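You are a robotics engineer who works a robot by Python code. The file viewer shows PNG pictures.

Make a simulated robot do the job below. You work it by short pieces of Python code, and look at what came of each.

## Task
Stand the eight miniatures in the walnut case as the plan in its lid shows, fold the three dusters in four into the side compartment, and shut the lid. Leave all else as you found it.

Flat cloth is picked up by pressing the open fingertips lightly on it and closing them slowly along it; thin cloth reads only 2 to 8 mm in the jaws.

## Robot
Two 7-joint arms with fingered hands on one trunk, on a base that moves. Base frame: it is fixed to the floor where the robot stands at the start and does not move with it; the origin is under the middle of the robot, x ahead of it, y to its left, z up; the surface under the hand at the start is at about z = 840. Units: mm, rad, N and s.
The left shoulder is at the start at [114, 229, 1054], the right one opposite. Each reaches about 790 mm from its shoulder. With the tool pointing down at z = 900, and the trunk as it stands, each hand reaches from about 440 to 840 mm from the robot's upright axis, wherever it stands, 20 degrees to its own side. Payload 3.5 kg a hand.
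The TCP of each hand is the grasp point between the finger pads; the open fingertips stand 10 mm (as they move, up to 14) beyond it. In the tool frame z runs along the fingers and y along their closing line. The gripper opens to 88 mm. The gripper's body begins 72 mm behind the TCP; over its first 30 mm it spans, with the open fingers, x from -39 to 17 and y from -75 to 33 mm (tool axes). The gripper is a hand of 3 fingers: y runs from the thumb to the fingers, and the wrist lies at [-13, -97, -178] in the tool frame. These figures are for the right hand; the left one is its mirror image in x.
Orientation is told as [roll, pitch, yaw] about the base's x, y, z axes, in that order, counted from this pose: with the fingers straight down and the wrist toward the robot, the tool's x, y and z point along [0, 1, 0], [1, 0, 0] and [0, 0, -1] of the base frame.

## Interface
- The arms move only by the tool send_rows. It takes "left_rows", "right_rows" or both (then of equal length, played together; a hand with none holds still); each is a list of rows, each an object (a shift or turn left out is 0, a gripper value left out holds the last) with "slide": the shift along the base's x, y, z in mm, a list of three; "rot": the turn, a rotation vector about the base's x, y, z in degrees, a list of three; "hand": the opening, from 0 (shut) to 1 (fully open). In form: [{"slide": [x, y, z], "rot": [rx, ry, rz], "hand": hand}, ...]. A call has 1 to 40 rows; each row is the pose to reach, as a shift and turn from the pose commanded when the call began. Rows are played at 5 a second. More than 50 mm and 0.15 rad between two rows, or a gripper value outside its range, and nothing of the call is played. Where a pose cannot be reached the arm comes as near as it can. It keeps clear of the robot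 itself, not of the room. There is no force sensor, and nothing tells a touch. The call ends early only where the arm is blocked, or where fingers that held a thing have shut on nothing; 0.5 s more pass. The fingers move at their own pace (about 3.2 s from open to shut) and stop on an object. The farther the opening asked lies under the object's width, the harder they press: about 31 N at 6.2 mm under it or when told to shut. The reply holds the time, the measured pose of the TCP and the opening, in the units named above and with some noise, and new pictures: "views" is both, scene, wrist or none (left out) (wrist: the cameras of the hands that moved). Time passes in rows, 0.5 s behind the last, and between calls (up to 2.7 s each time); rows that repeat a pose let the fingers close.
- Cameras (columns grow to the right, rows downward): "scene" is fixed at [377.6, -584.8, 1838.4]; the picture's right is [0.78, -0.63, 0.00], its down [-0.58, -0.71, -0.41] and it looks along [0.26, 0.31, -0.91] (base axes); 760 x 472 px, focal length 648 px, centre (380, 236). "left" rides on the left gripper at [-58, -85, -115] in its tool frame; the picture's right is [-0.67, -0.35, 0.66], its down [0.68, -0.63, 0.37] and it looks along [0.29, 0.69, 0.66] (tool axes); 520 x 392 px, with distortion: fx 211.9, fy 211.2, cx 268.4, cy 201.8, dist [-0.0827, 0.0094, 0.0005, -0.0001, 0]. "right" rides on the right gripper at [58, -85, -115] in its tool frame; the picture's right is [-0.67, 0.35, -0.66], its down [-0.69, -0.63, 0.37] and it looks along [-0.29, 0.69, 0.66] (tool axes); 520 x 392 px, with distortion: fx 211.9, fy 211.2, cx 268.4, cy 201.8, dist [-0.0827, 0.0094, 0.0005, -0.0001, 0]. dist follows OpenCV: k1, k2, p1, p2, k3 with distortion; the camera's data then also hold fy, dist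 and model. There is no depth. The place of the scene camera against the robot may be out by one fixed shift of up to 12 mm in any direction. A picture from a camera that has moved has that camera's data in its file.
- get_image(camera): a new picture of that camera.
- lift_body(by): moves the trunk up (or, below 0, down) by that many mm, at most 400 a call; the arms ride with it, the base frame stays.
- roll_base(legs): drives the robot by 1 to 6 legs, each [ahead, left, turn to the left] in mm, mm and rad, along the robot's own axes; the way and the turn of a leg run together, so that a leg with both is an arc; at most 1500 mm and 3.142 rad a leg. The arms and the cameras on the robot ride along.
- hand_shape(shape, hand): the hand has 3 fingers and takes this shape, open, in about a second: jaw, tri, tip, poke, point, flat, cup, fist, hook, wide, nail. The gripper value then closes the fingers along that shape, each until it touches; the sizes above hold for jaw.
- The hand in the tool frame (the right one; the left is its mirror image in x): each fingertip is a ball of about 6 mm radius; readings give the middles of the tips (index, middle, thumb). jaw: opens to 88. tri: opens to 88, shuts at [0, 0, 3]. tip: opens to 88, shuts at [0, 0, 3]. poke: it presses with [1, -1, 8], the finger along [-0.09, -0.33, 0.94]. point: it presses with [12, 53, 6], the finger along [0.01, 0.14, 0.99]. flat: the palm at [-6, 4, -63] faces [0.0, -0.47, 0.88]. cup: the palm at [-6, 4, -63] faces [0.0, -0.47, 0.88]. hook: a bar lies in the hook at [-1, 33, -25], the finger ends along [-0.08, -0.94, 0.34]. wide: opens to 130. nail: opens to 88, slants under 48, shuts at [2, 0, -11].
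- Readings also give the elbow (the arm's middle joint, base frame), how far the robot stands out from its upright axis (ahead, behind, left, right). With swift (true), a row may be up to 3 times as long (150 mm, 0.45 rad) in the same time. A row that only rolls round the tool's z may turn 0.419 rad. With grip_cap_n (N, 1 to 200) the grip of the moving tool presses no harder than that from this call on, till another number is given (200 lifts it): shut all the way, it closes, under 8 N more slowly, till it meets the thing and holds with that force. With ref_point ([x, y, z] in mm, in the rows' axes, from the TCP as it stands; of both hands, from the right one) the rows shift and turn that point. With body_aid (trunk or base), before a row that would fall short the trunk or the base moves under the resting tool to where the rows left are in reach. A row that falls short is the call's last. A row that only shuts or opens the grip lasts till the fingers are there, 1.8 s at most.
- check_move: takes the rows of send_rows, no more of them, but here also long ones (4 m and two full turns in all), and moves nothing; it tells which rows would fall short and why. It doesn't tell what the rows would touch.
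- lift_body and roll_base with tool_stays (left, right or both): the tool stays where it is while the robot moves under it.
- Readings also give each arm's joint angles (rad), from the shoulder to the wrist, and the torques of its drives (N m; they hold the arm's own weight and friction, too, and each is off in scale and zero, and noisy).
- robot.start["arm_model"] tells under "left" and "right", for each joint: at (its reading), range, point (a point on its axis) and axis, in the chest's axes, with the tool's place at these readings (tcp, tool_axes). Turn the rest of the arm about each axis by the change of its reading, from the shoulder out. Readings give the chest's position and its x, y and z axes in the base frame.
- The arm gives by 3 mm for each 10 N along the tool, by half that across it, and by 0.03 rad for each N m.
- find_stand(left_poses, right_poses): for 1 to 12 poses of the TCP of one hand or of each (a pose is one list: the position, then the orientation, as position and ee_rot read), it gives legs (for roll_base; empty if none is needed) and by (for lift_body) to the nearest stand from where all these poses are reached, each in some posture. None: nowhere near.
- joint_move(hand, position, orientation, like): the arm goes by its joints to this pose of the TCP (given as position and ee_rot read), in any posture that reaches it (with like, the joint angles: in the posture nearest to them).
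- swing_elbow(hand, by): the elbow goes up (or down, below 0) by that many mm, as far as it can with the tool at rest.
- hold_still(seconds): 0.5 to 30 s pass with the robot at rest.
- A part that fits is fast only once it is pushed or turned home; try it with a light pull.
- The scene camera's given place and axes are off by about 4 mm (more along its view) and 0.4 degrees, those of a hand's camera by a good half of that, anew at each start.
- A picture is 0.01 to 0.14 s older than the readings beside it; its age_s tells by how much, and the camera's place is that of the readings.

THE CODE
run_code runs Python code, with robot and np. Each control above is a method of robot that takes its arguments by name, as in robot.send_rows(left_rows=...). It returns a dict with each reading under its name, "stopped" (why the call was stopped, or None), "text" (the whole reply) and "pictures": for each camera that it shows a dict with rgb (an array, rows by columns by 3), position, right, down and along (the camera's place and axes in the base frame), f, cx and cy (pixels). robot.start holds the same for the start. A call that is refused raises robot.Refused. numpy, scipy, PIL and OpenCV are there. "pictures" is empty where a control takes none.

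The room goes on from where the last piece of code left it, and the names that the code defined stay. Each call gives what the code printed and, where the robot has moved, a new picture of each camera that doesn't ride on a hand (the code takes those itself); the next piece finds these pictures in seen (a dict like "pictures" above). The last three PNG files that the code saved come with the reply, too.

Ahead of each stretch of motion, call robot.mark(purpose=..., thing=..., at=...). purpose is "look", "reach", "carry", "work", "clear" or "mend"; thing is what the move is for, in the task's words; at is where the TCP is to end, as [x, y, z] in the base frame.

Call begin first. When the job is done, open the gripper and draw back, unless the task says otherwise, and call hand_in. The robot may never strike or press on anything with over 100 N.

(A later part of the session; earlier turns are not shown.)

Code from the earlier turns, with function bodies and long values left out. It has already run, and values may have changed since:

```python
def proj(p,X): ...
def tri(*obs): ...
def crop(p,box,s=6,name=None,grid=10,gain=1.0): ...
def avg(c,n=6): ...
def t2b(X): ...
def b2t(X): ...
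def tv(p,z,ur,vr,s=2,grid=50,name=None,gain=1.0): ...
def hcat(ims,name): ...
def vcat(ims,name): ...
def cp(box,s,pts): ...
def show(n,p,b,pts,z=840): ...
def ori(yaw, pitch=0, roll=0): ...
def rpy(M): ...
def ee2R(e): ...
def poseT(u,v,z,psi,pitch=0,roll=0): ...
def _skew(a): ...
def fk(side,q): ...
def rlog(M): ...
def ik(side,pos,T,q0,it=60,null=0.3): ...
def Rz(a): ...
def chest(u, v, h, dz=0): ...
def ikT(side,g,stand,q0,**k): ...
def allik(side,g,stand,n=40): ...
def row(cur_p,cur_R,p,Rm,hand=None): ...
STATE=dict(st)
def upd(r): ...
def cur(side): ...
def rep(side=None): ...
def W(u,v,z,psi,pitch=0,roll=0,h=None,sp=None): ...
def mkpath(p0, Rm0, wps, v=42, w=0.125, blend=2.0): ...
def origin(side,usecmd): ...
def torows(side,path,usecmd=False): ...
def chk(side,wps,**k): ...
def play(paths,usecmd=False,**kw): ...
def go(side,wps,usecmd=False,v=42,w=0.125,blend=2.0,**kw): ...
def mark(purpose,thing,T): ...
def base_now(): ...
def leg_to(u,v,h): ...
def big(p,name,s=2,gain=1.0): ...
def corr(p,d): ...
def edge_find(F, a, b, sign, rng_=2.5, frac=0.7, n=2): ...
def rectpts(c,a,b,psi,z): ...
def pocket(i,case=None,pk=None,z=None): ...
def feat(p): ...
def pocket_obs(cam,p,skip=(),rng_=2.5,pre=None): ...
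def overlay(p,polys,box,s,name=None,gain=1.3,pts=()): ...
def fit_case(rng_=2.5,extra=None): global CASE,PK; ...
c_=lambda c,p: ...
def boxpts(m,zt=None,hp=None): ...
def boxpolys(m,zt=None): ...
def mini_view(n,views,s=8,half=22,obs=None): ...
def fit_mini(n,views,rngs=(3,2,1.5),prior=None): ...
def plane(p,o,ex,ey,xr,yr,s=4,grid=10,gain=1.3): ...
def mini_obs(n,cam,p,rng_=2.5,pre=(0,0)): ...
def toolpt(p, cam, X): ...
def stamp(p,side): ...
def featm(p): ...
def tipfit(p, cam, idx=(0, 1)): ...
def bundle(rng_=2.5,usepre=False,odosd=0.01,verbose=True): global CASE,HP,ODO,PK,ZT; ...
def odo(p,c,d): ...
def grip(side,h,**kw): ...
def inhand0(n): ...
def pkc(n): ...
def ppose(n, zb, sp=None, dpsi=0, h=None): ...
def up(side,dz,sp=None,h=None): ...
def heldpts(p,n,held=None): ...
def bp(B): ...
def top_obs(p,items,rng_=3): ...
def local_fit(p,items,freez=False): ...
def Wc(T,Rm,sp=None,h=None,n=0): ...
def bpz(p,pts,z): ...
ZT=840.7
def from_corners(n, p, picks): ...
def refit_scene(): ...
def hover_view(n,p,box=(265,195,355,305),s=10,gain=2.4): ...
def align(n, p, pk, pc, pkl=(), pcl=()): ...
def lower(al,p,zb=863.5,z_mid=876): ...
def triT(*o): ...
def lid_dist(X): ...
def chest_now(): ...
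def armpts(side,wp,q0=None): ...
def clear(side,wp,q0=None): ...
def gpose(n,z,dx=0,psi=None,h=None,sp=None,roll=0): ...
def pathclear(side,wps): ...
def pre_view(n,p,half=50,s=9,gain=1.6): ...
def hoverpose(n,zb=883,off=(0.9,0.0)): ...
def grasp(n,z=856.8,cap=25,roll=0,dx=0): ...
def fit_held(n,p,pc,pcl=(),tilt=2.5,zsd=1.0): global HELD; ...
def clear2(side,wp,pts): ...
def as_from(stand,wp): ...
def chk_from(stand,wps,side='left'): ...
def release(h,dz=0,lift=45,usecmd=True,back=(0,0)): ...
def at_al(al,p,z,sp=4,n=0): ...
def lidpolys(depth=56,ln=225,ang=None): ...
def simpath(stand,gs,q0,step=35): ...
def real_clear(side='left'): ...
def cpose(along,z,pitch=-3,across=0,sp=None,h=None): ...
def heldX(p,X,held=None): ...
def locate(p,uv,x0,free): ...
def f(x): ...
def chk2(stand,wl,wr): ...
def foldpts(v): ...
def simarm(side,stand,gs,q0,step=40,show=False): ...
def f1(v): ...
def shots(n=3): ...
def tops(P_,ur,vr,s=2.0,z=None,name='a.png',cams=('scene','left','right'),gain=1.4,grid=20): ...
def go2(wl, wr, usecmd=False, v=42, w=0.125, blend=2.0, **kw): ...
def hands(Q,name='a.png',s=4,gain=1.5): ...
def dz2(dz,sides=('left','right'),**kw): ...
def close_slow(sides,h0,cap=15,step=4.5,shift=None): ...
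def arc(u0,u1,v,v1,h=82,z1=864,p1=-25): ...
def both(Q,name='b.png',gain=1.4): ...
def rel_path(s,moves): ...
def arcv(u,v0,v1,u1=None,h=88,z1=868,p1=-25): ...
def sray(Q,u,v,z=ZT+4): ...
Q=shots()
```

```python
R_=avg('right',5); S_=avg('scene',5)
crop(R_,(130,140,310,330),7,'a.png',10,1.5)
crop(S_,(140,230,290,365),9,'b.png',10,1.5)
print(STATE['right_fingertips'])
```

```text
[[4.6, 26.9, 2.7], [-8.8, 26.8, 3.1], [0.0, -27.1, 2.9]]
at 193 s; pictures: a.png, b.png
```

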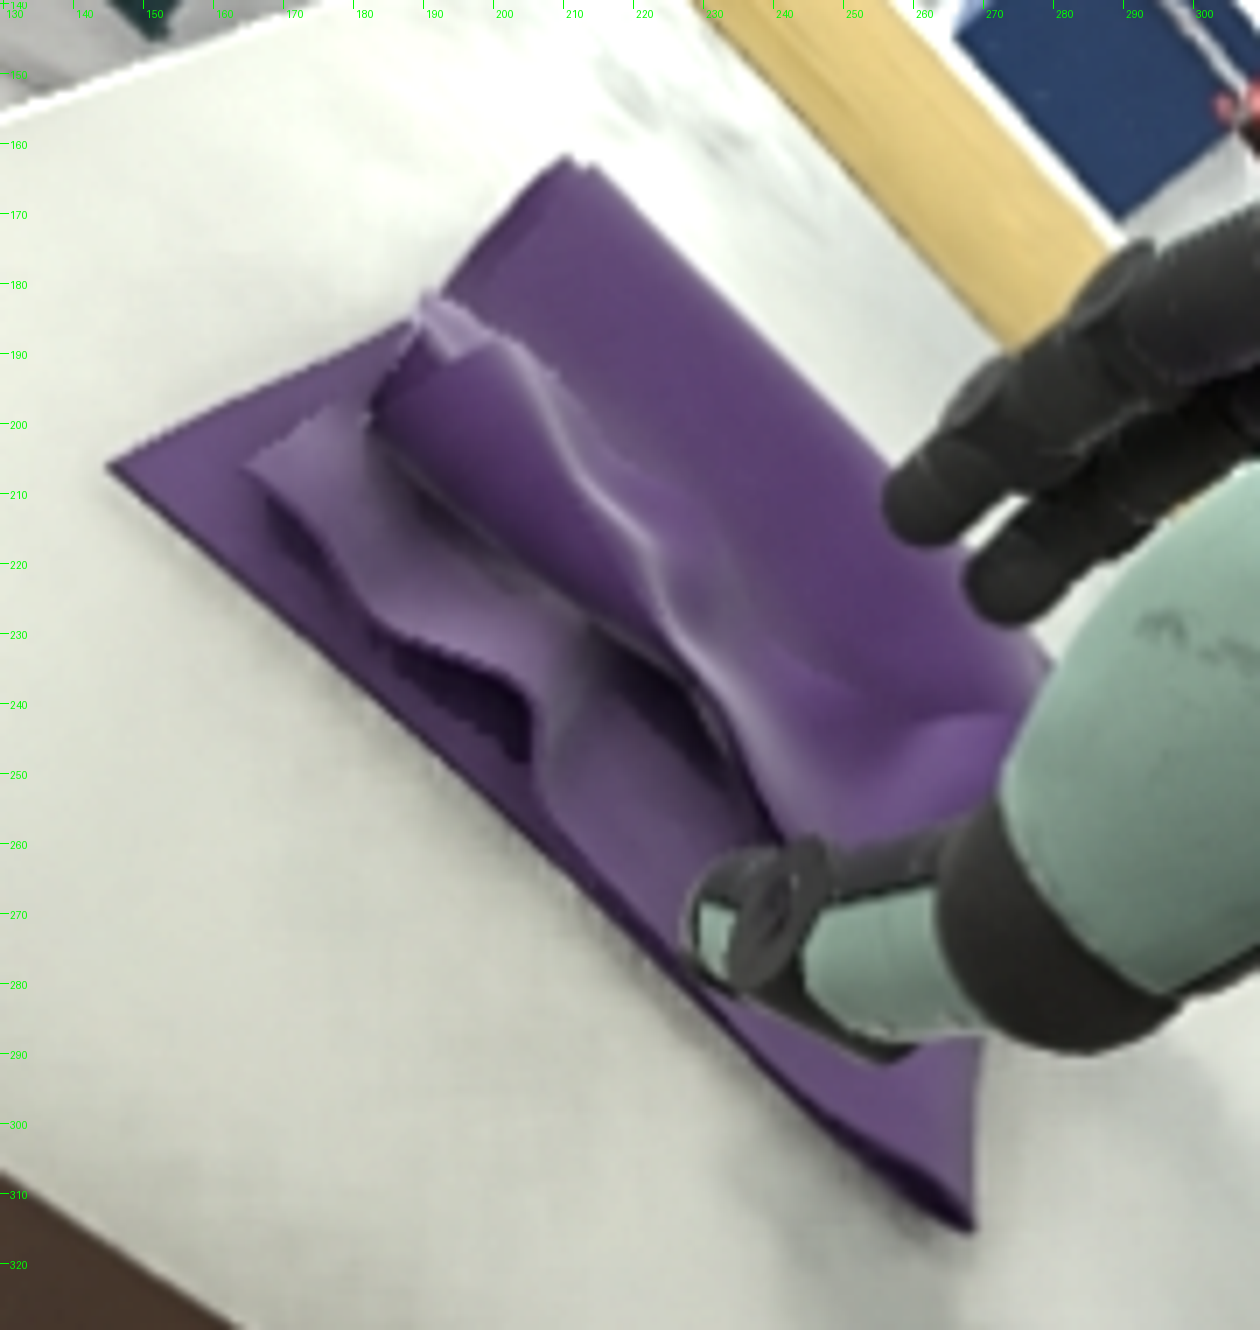

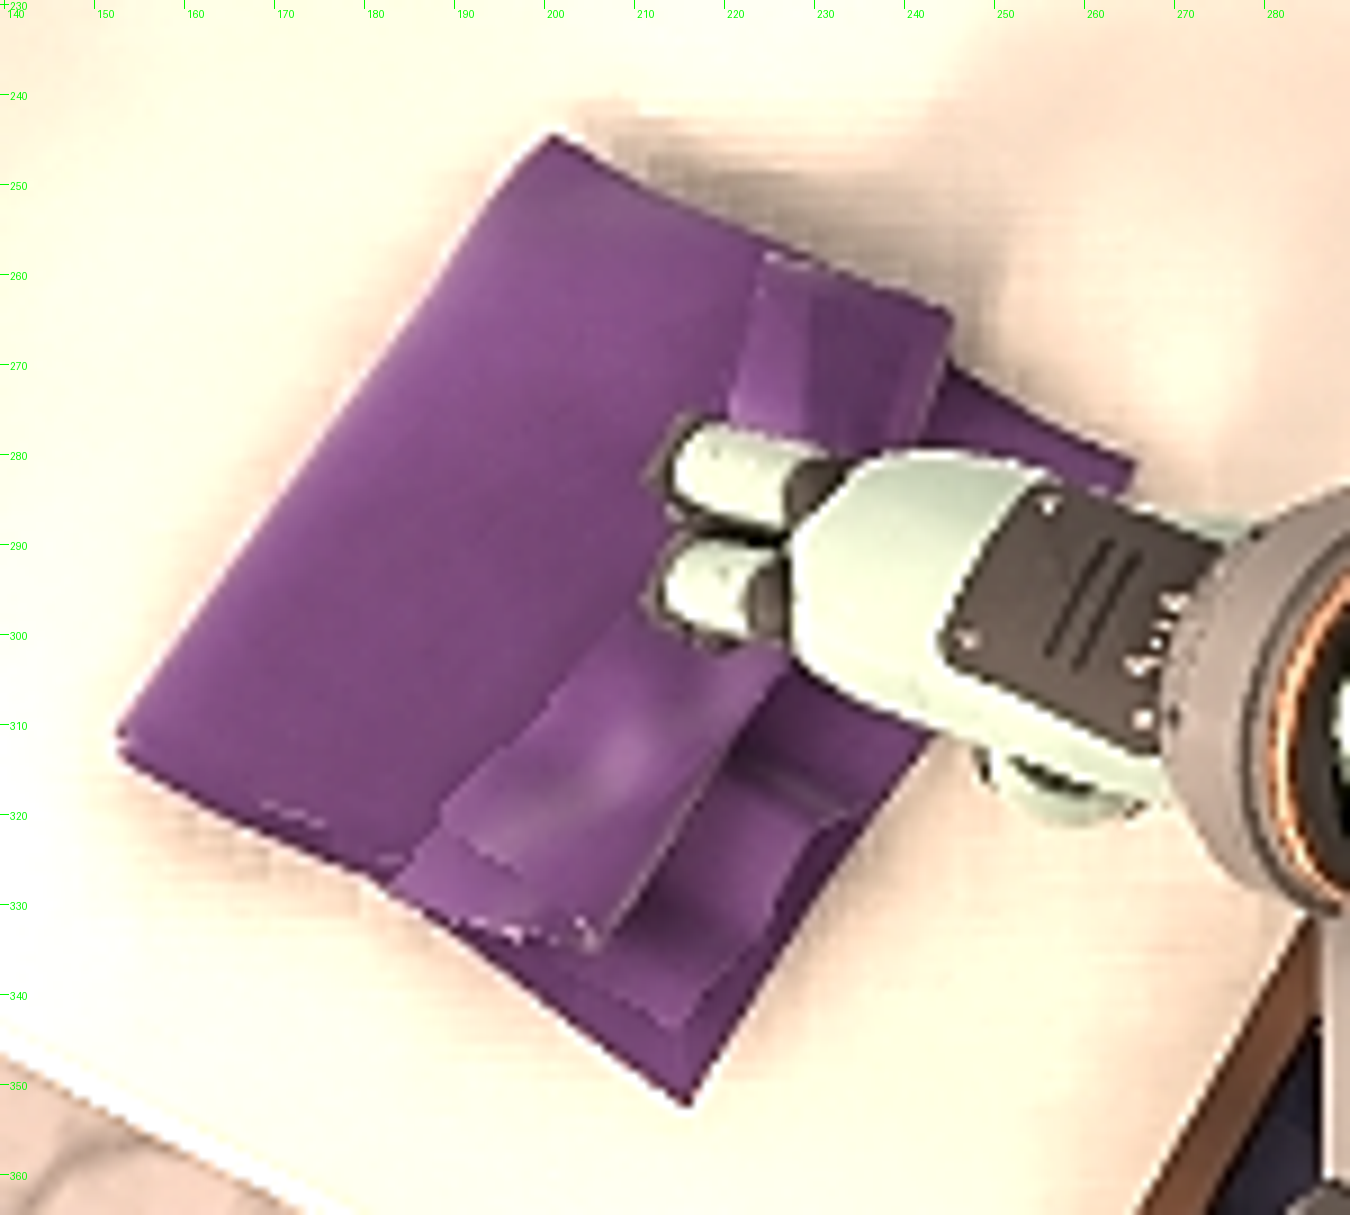

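```python
w1=[W(279,-300,890,90,-10,h=36),W(280,-248,880,90,2.5,h=34),W(280,-248,860,90,2.5,sp=12)]
print(chk('right',w1+[W(280,-248,849,90,2.5)]))
w2=[W(280,-268,865,90,0),W(280,-300,930,90,0),W(280,-340,1000,80,0),W(275,-420,1060,65,0),W(265,-620,1060,30,0),W(250,-810,1060,0,0),W(250,-810,965,0,0),W(300,-810,915,0,0),W(360,-810,862,0,0)]
print(chk('right',w1+w2))
```

```text
every row is in reach
right fingertips at the last pose, as now bent (base frame): [[343.0, -85.0, 844.0], [355.0, -79.0, 844.0], [370.0, -131.0, 847.0]]
every row is in reach
right fingertips at the last pose, as now bent (base frame): [[691.0, -566.0, 858.0], [697.0, -579.0, 858.0], [644.0, -594.0, 859.0]]
at 193 s; pictures: scene
```

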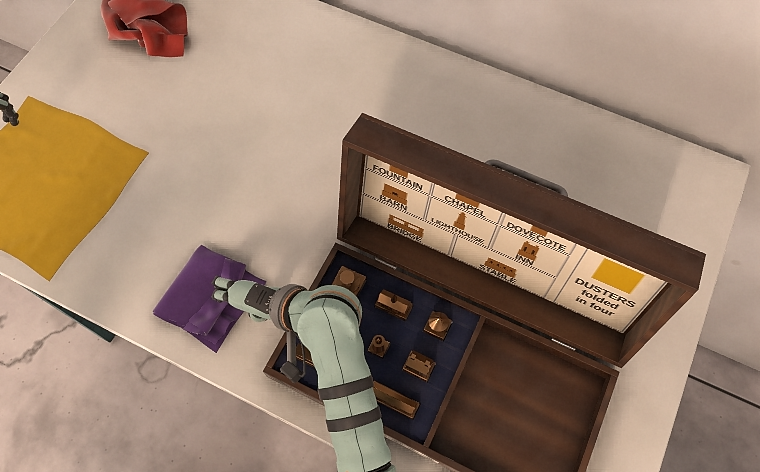

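```python
mark('reach','purple duster',(280,-251,849))
w1=[W(279,-305,890,90,-10,h=34),W(280,-251,880,90,2.5,h=34),W(280,-251,849.2,90,2.5,sp=10)]
go('right',w1)
Q=shots()
hcat([crop(Q['right'],(170,150,350,330),5,None,10,1.5),crop(Q['scene'],(140,220,300,365),6,None,10,1.3)],'a.png')
print(STATE['right_fingertips'])
```

```text
right T [ 279.6 -250.3  851.2] roll,pitch,psi [ 0.2  2.6 90.1] w 33.7 q [ 1.62  0.6  -1.    1.33  2.1  -1.46 -0.15] elbT [ 119. -568.  994.]
t 195.0 stopped None
[[5.0, 23.1, 2.9], [-8.3, 23.5, 3.0], [0.3, -24.5, 2.9]]
at 195 s; pictures: scene, a.png
```

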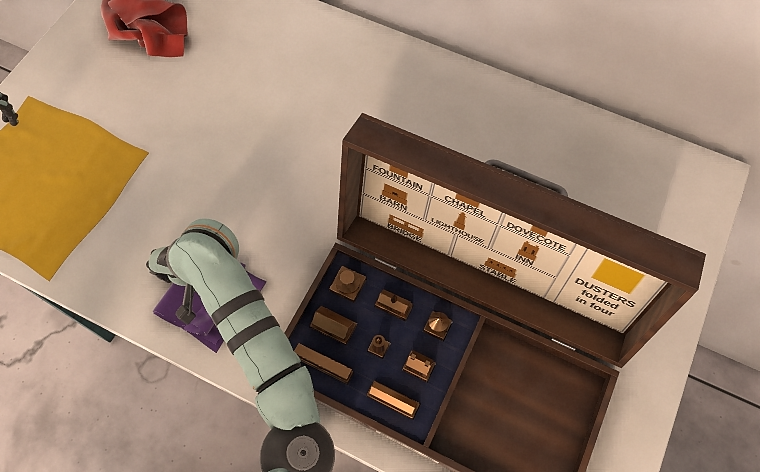

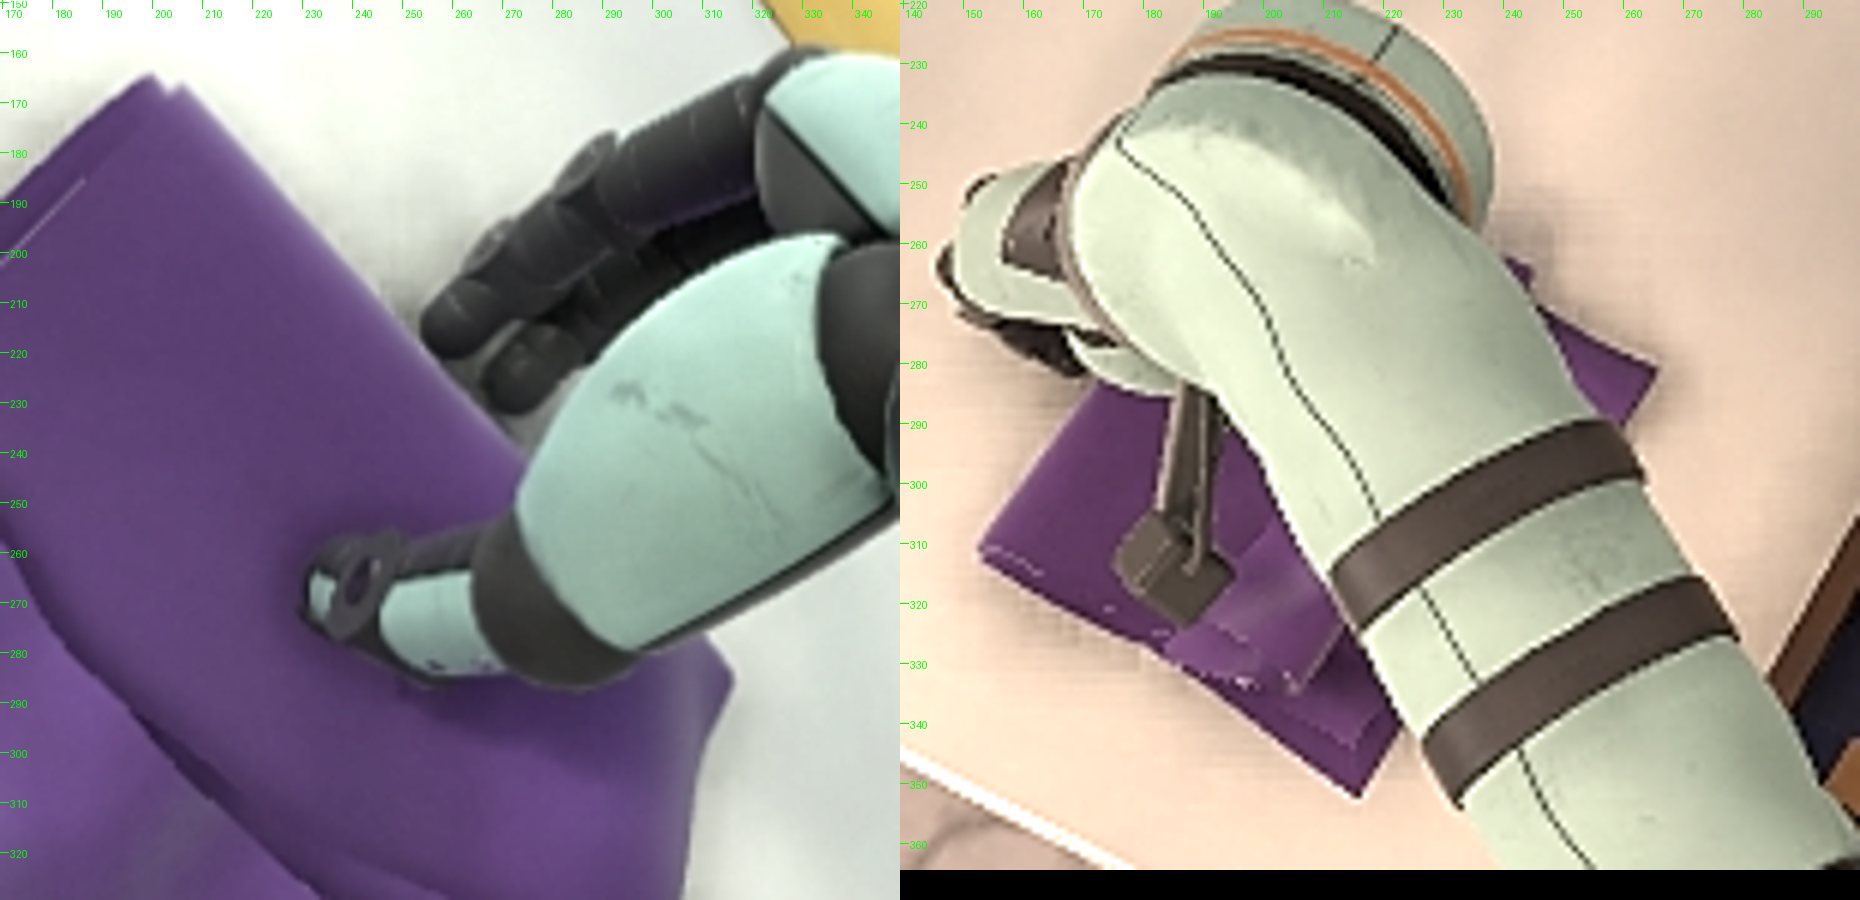

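```python
mark('reach','purple duster',(280,-266,849))
close_slow(['right'],34,cap=15,step=4.5,shift=t2b([0,-15,0]))
Q=shots()
hcat([crop(Q['right'],(150,140,350,330),5,None,10,1.5),crop(Q['scene'],(140,220,300,365),6,None,10,1.3)],'a.png')
```

```text
left T [329.7  60.3 999.9] roll,pitch,psi [-0.1 -0.3  0.1] w 50.0 q [ 1.46  1.36 -0.64  1.61  1.82 -1.74  1.09] elbT [  -2.  196. 1060.]
right T [ 279.4 -265.4  849.7] roll,pitch,psi [ 0.2  2.6 90.2] w 12.9 q [ 1.6   0.64 -0.99  1.37  2.11 -1.46 -0.16] elbT [ 116. -582.  992.]
t 196.4 stopped None
right [[4.4, 8.5, 1.7], [-8.6, 11.6, 2.5], [-0.2, -4.0, -0.5]]
at 196 s; pictures: scene, a.png
```

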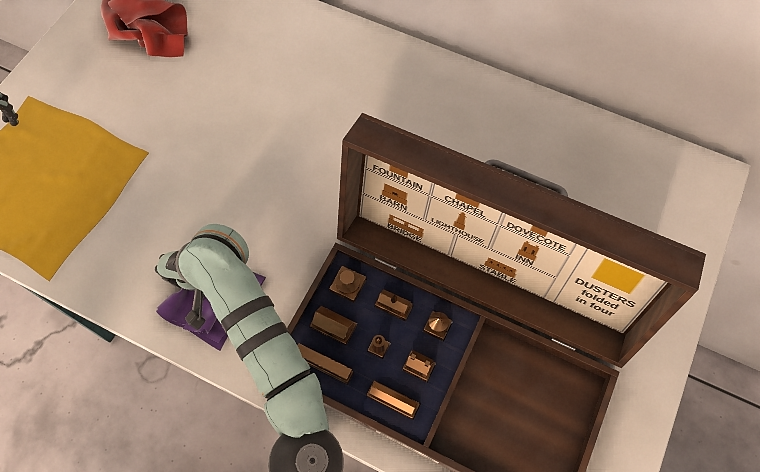

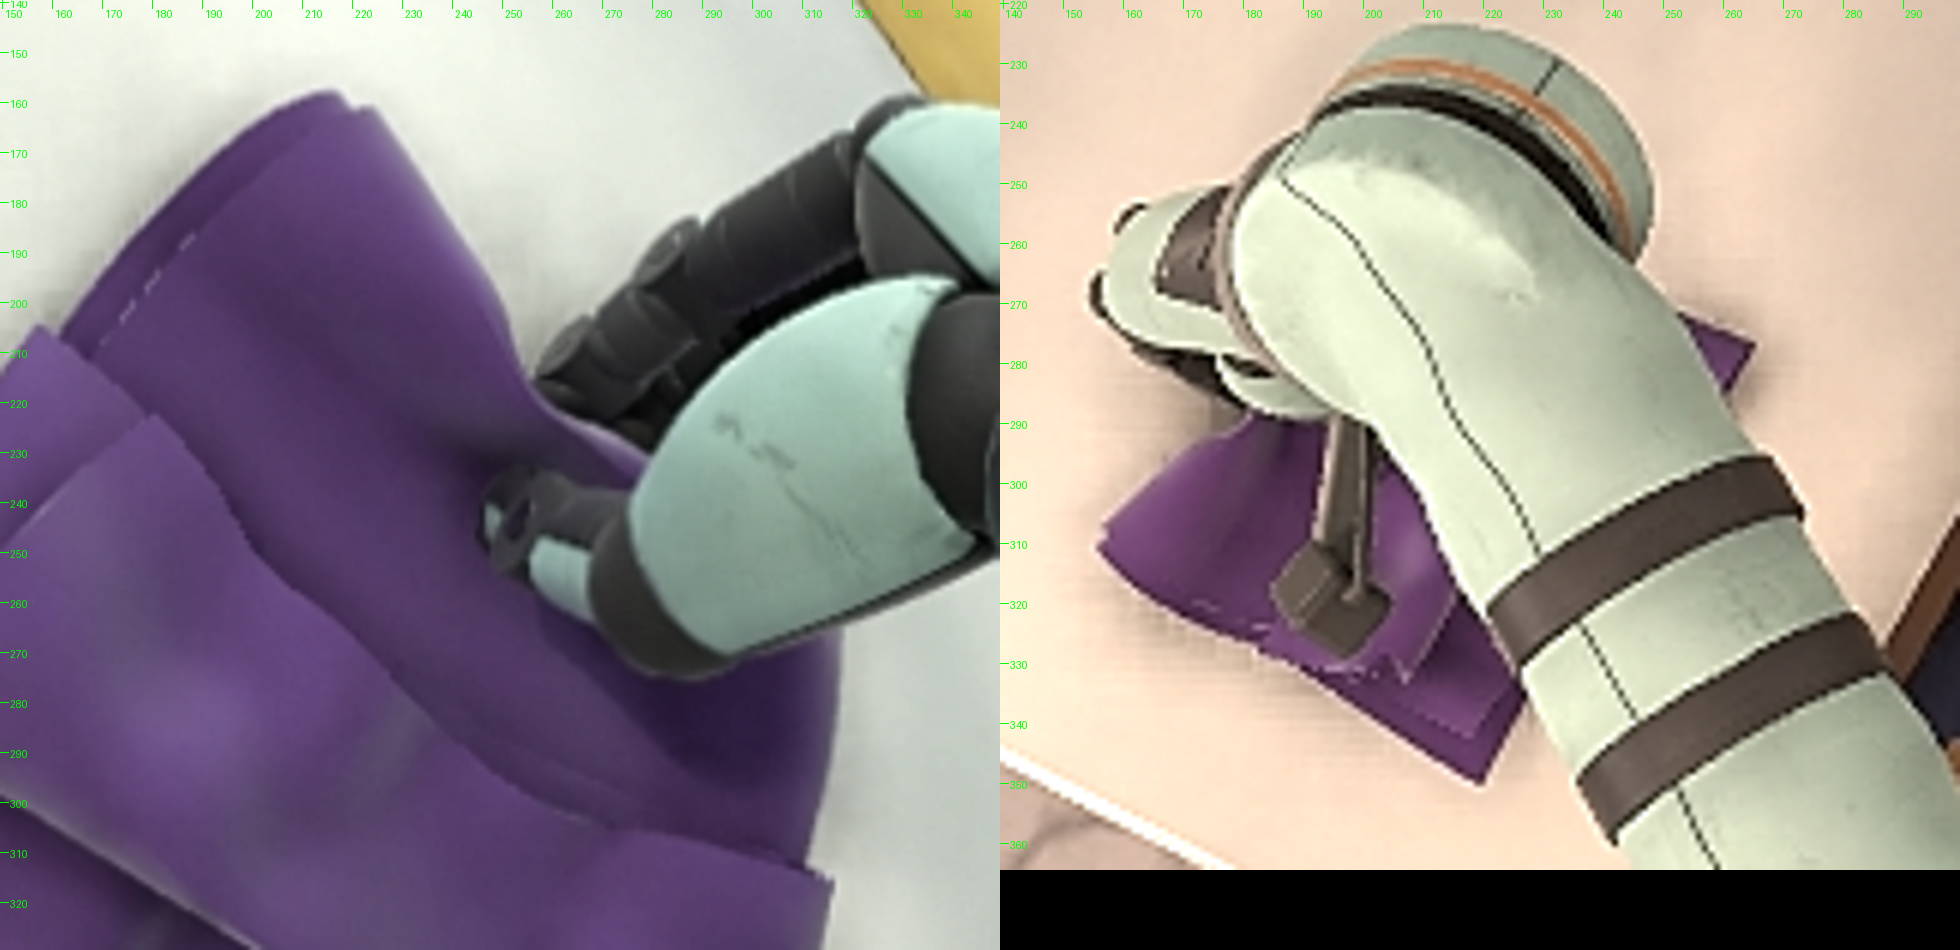

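```python
mark('carry','purple duster',(360,-810,862))
w2=[W(280,-268,868,90,0,sp=12),W(280,-295,930,90,0,sp=25),W(280,-325,1000,80,0,sp=30),W(278,-370,1050,68,0,sp=30)]
go('right',w2,usecmd=True)
Q=shots()
hcat([big(Q['right'],None,2,1.4),crop(Q['scene'],(140,190,400,400),4,None,10,1.3)],'a.png')
print(STATE['right_fingertips'])
```

```text
right T [ 277.8 -370.1 1049.6] roll,pitch,psi [ 0.3  0.1 68.2] w 4.8 q [ 1.89  1.04 -0.94  1.5   2.38 -1.62  0.28] elbT [  78. -662. 1109.]
t 199.2 stopped None
[[6.1, 7.8, 2.6], [-9.3, 9.1, 2.8], [1.3, -5.2, 1.1]]
at 200 s; pictures: scene
```

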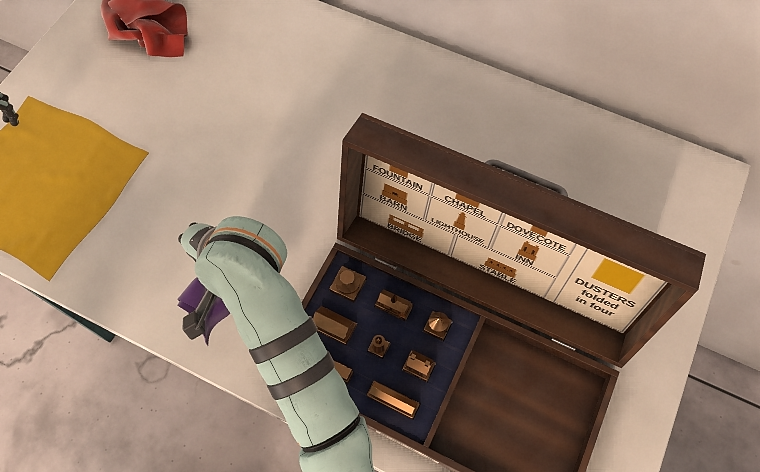

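```python
Q=shots()
big(Q['right'],'a.png',2,1.4);crop(Q['scene'],(140,190,300,380),5,'b.png',10,1.3);big(Q['left'],'c.png',2,1.2)
```

```text
at 203 s; pictures: a.png, b.png, c.png
```

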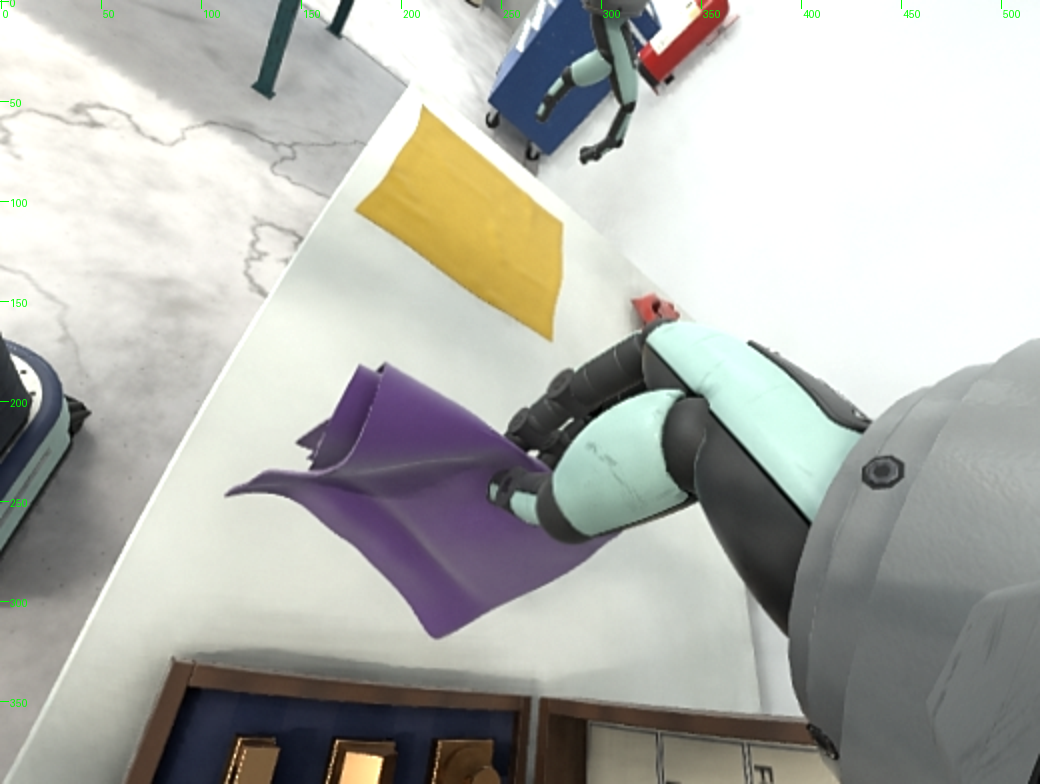

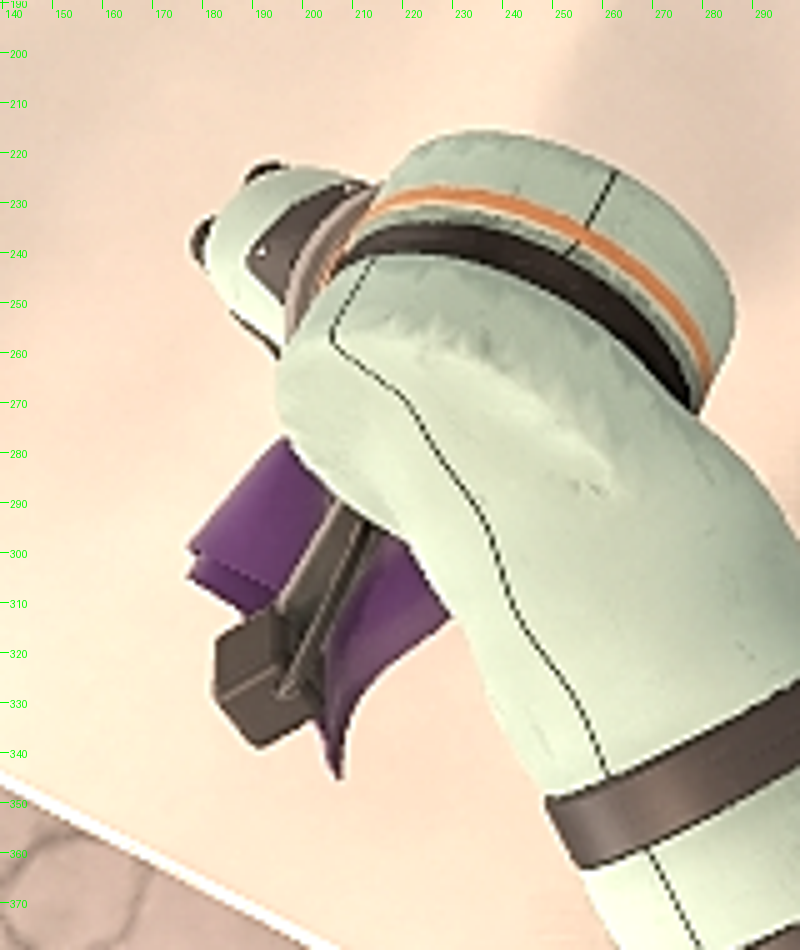

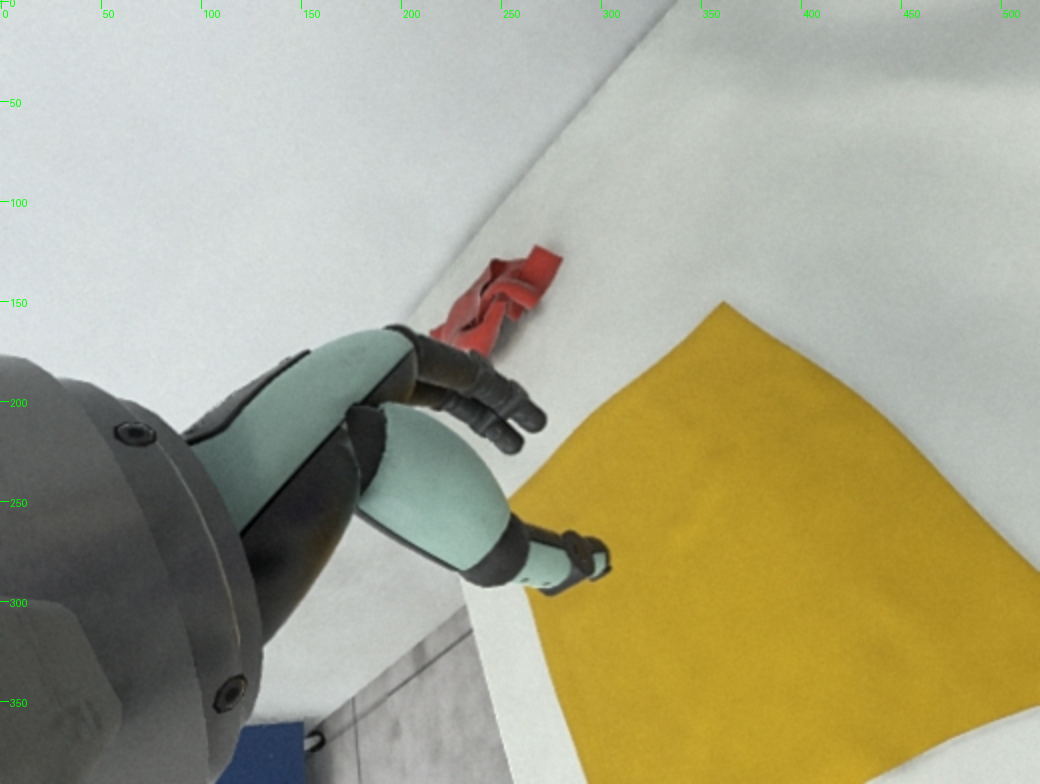

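```python
print(triT(('right',Q['right'],(112.5,246.5)),('scene',Q['scene'],(207.5,345))))
print(triT(('right',Q['right'],(192,181.5)),('scene',Q['scene'],(177.5,299))))
print(triT(('right',Q['right'],(180,183)),('scene',Q['scene'],(177.5,304.5))))
tv(c_('scene',Q['scene']),849,(180,460),(-940,-680),3,20,'a.png',1.8)
w3=[W(272,-480,1075,52,0),W(268,-640,1075,26,0),W(275,-810,1060,0,0),W(275,-810,1000,0,0)]
print(chk('right',w3+[W(280,-810,960,0,0),W(325,-810,910,0,0),W(365,-810,862,0,0)]))
pathclear('right',w3+[W(280,-810,960,0,0),W(325,-810,910,0,0),W(365,-810,862,0,0)])
```

```text
(array([ 200.6, -370. ,  921.7]), [1.7, 1.2])
(array([ 219.8, -354.5, 1061. ]), [4.7, 2.3])
(array([ 215. , -354.5, 1053. ]), [4.7, 2.2])
every row is in reach
right fingertips at the last pose, as now bent (base frame): [[678.0, -571.0, 859.0], [686.0, -585.0, 859.0], [668.0, -581.0, 861.0]]
lid room {'cam': 167, 'palm': 63, 'knuck': 26, 'tip': 41, 'wrist': 135, 'j6': 151, 'fore0.3': 234, 'fore0.7': 291, 'fore1.0': 335} ik err 0.1 margin 0.53
at 203 s; pictures: scene, a.png
```

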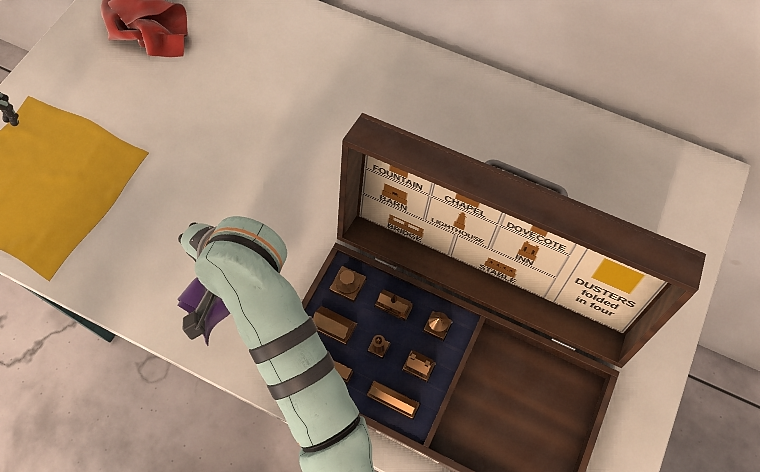

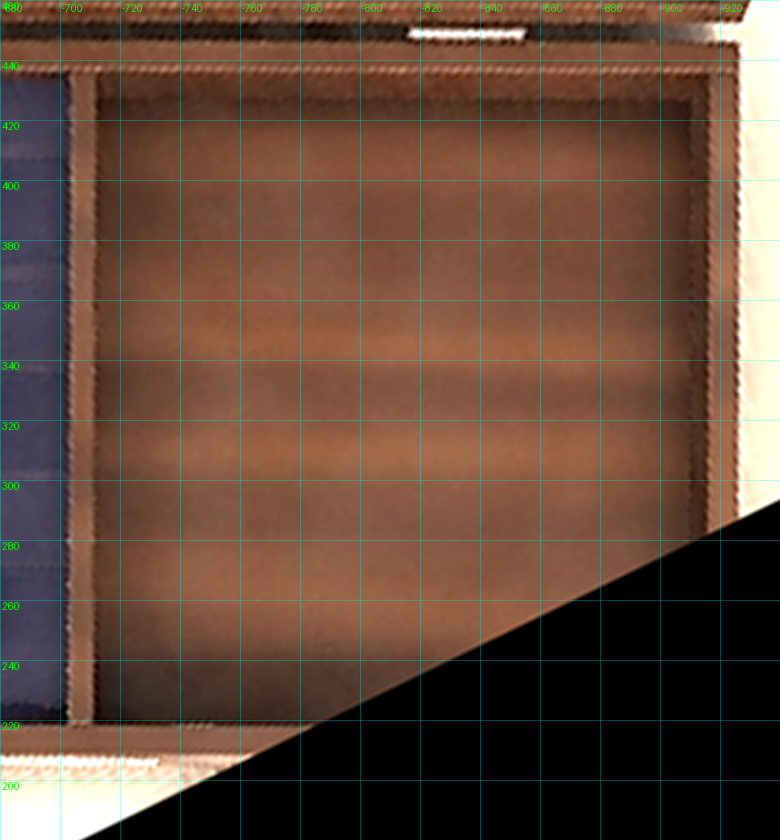

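```python
w3=[W(274,-420,1078,60,0,sp=30),W(268,-560,1080,38,0,sp=36),W(260,-740,1075,10,0,sp=36),W(258,-808,1050,0,0,sp=28),W(259,-810,1000,0,0,sp=20)]
print(chk('right',w3))
go('right',w3,usecmd=True)
Q=shots()
big(Q['right'],'a.png',2,1.6);crop(Q['scene'],(400,290,640,472),5,'b.png',10,1.5)
```

```text
every row is in reach
right fingertips at the last pose, as now bent (base frame): [[582.0, -616.0, 997.0], [590.0, -630.0, 997.0], [572.0, -626.0, 999.0]]
right T [ 259.1 -810.6  999.2] roll,pitch,psi [0.2 0.1 0.1] w 4.8 q [ 1.47  1.88 -1.01  1.45  2.2  -1.3   0.38] elbT [-123. -800. 1121.]
t 207.2 stopped None
at 208 s; pictures: scene, a.png, b.png
```

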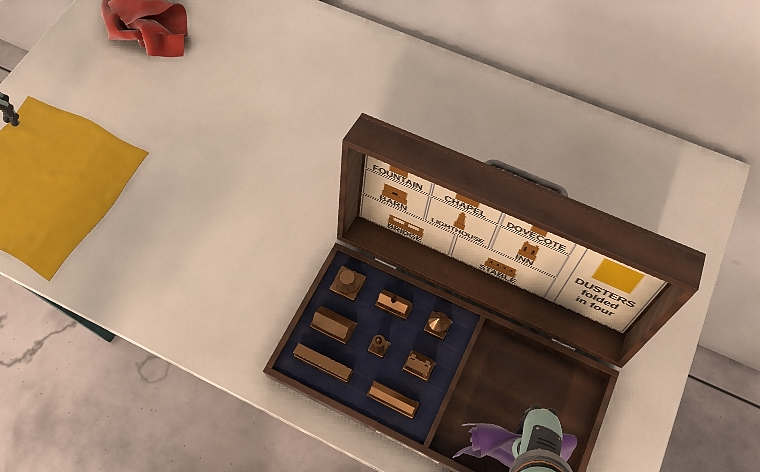

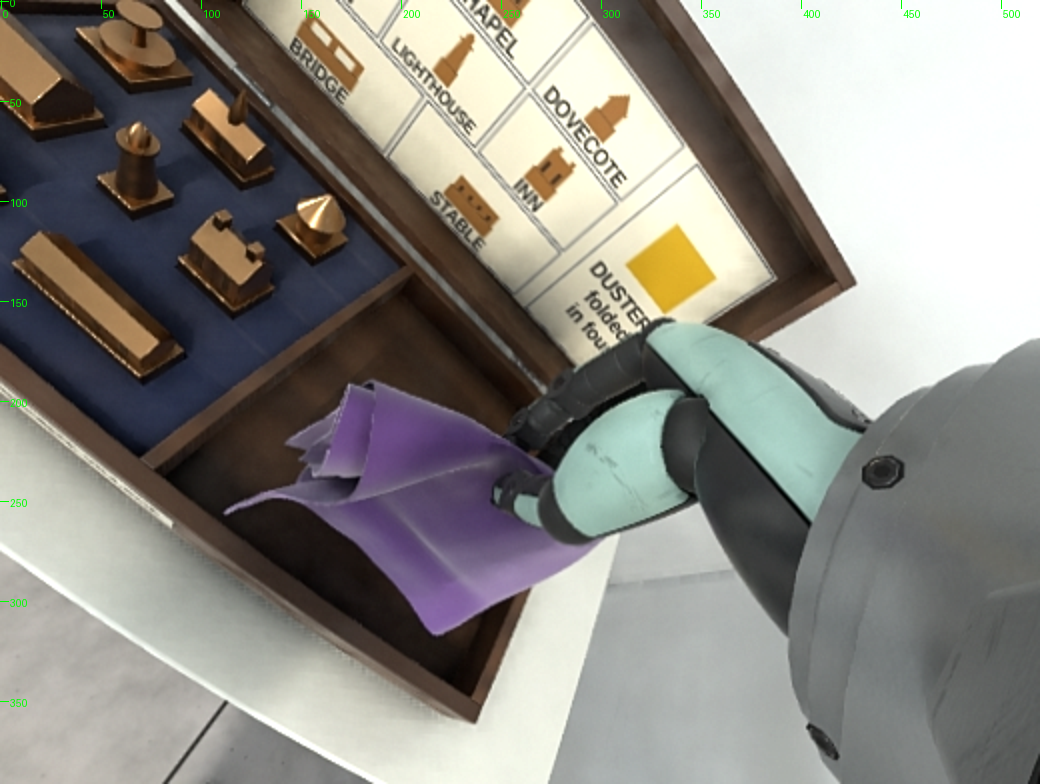

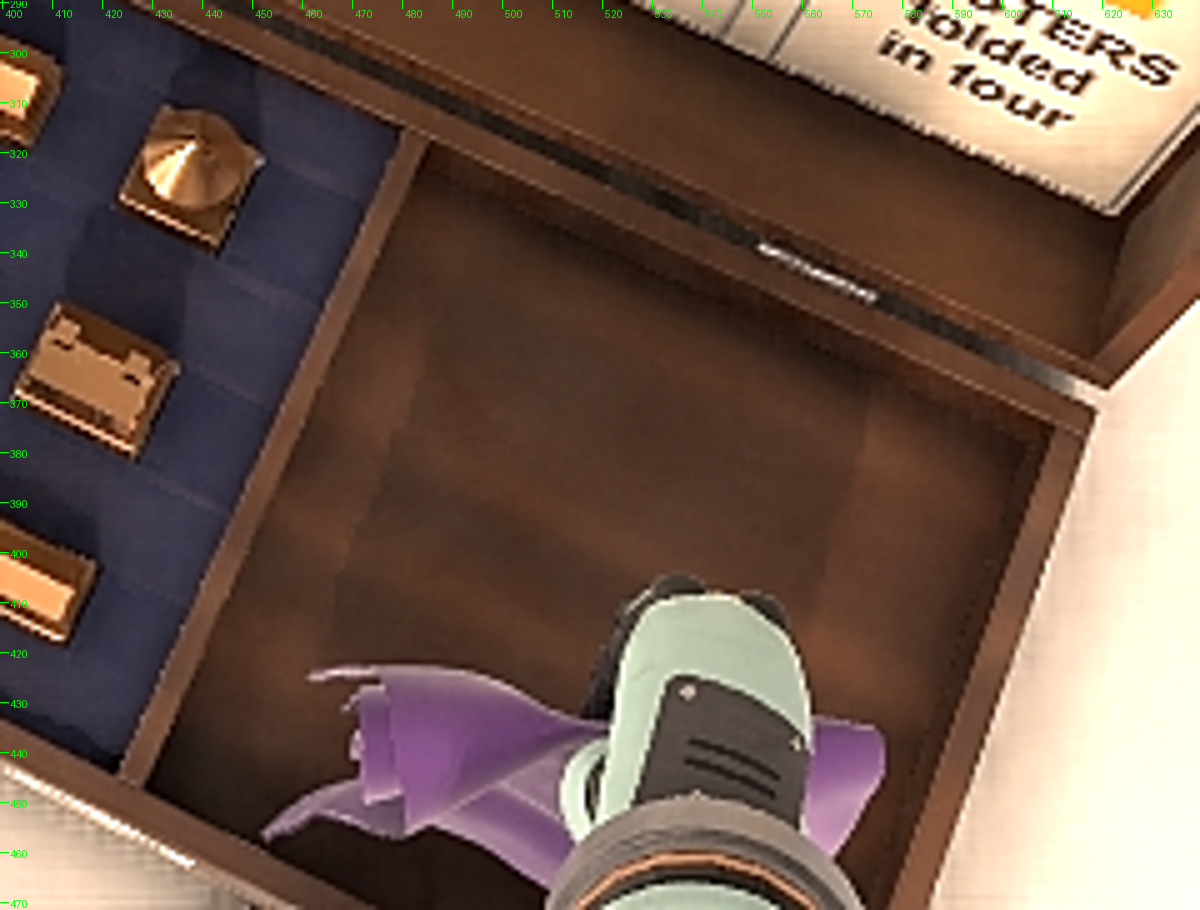

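```python
R_=avg('right',4);S_=avg('scene',4)
hcat([crop(R_,(100,180,240,325),7,None,10,1.8),crop(S_,(440,405,530,472),10,None,10,1.8)],'a.png')
print(triT(('right',R_,(112,256)),('scene',S_,(452,457))))
print(triT(('right',R_,(143,221)),('scene',S_,(461,425))))
```

```text
(array([ 217.4, -745.7,  892. ]), [1.6, 0.9])
(array([ 263.3, -741.2,  883. ]), [1.6, 1.1])
at 208 s; pictures: a.png
```

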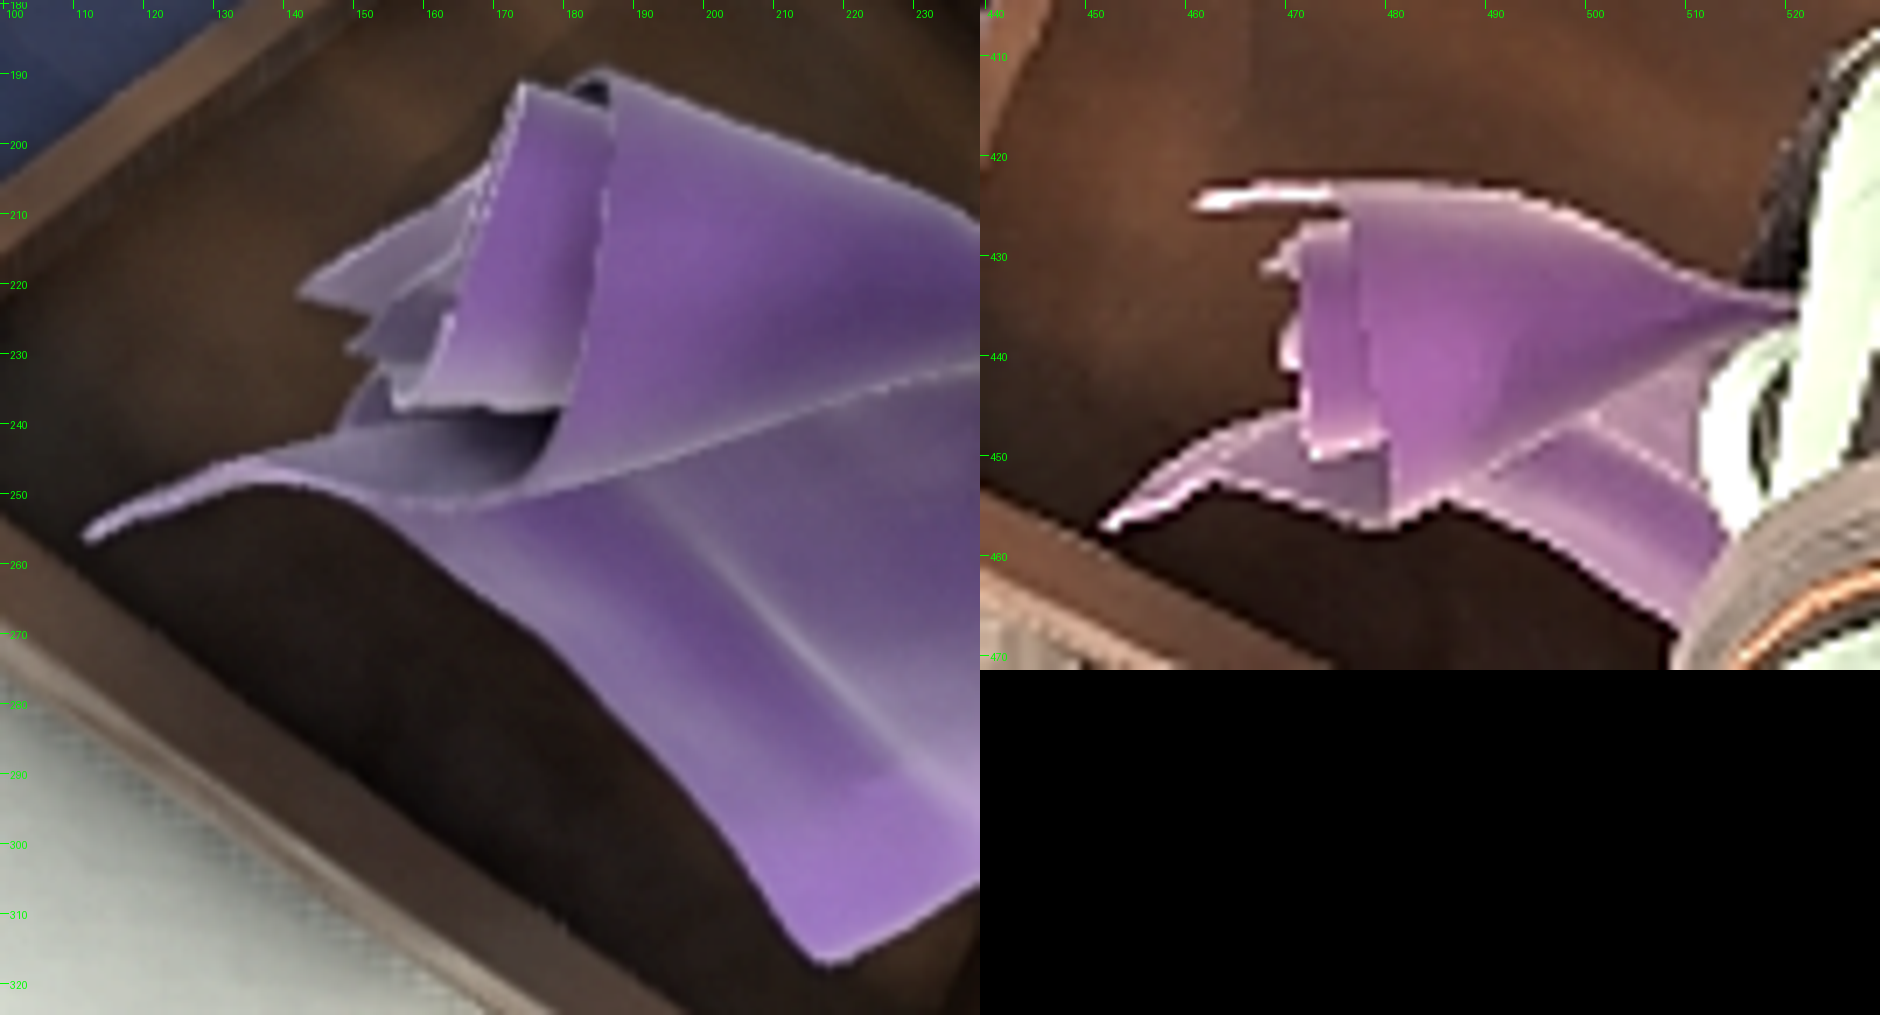

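```python
w4=[W(260,-810,968,0,0,sp=18),W(295,-810,957,0,0,sp=20),W(331,-810,929,0,0,sp=20),W(356,-810,895,0,0,sp=18),W(369,-810,866,0,0,sp=14)]
go('right',w4,usecmd=True)
Q=shots()
crop(Q['right'],(60,120,360,390),4,'a.png',20,1.7);crop(Q['scene'],(400,290,640,472),5,'b.png',10,1.5)
```

```text
right T [ 369.1 -810.5  865.8] roll,pitch,psi [0.2 0.1 0.1] w 4.8 q [ 1.42  1.45 -1.13  1.01  2.04 -1.04  0.17] elbT [ -14. -770. 1053.]
t 210.7 stopped None
at 211 s; pictures: scene, a.png, b.png
```

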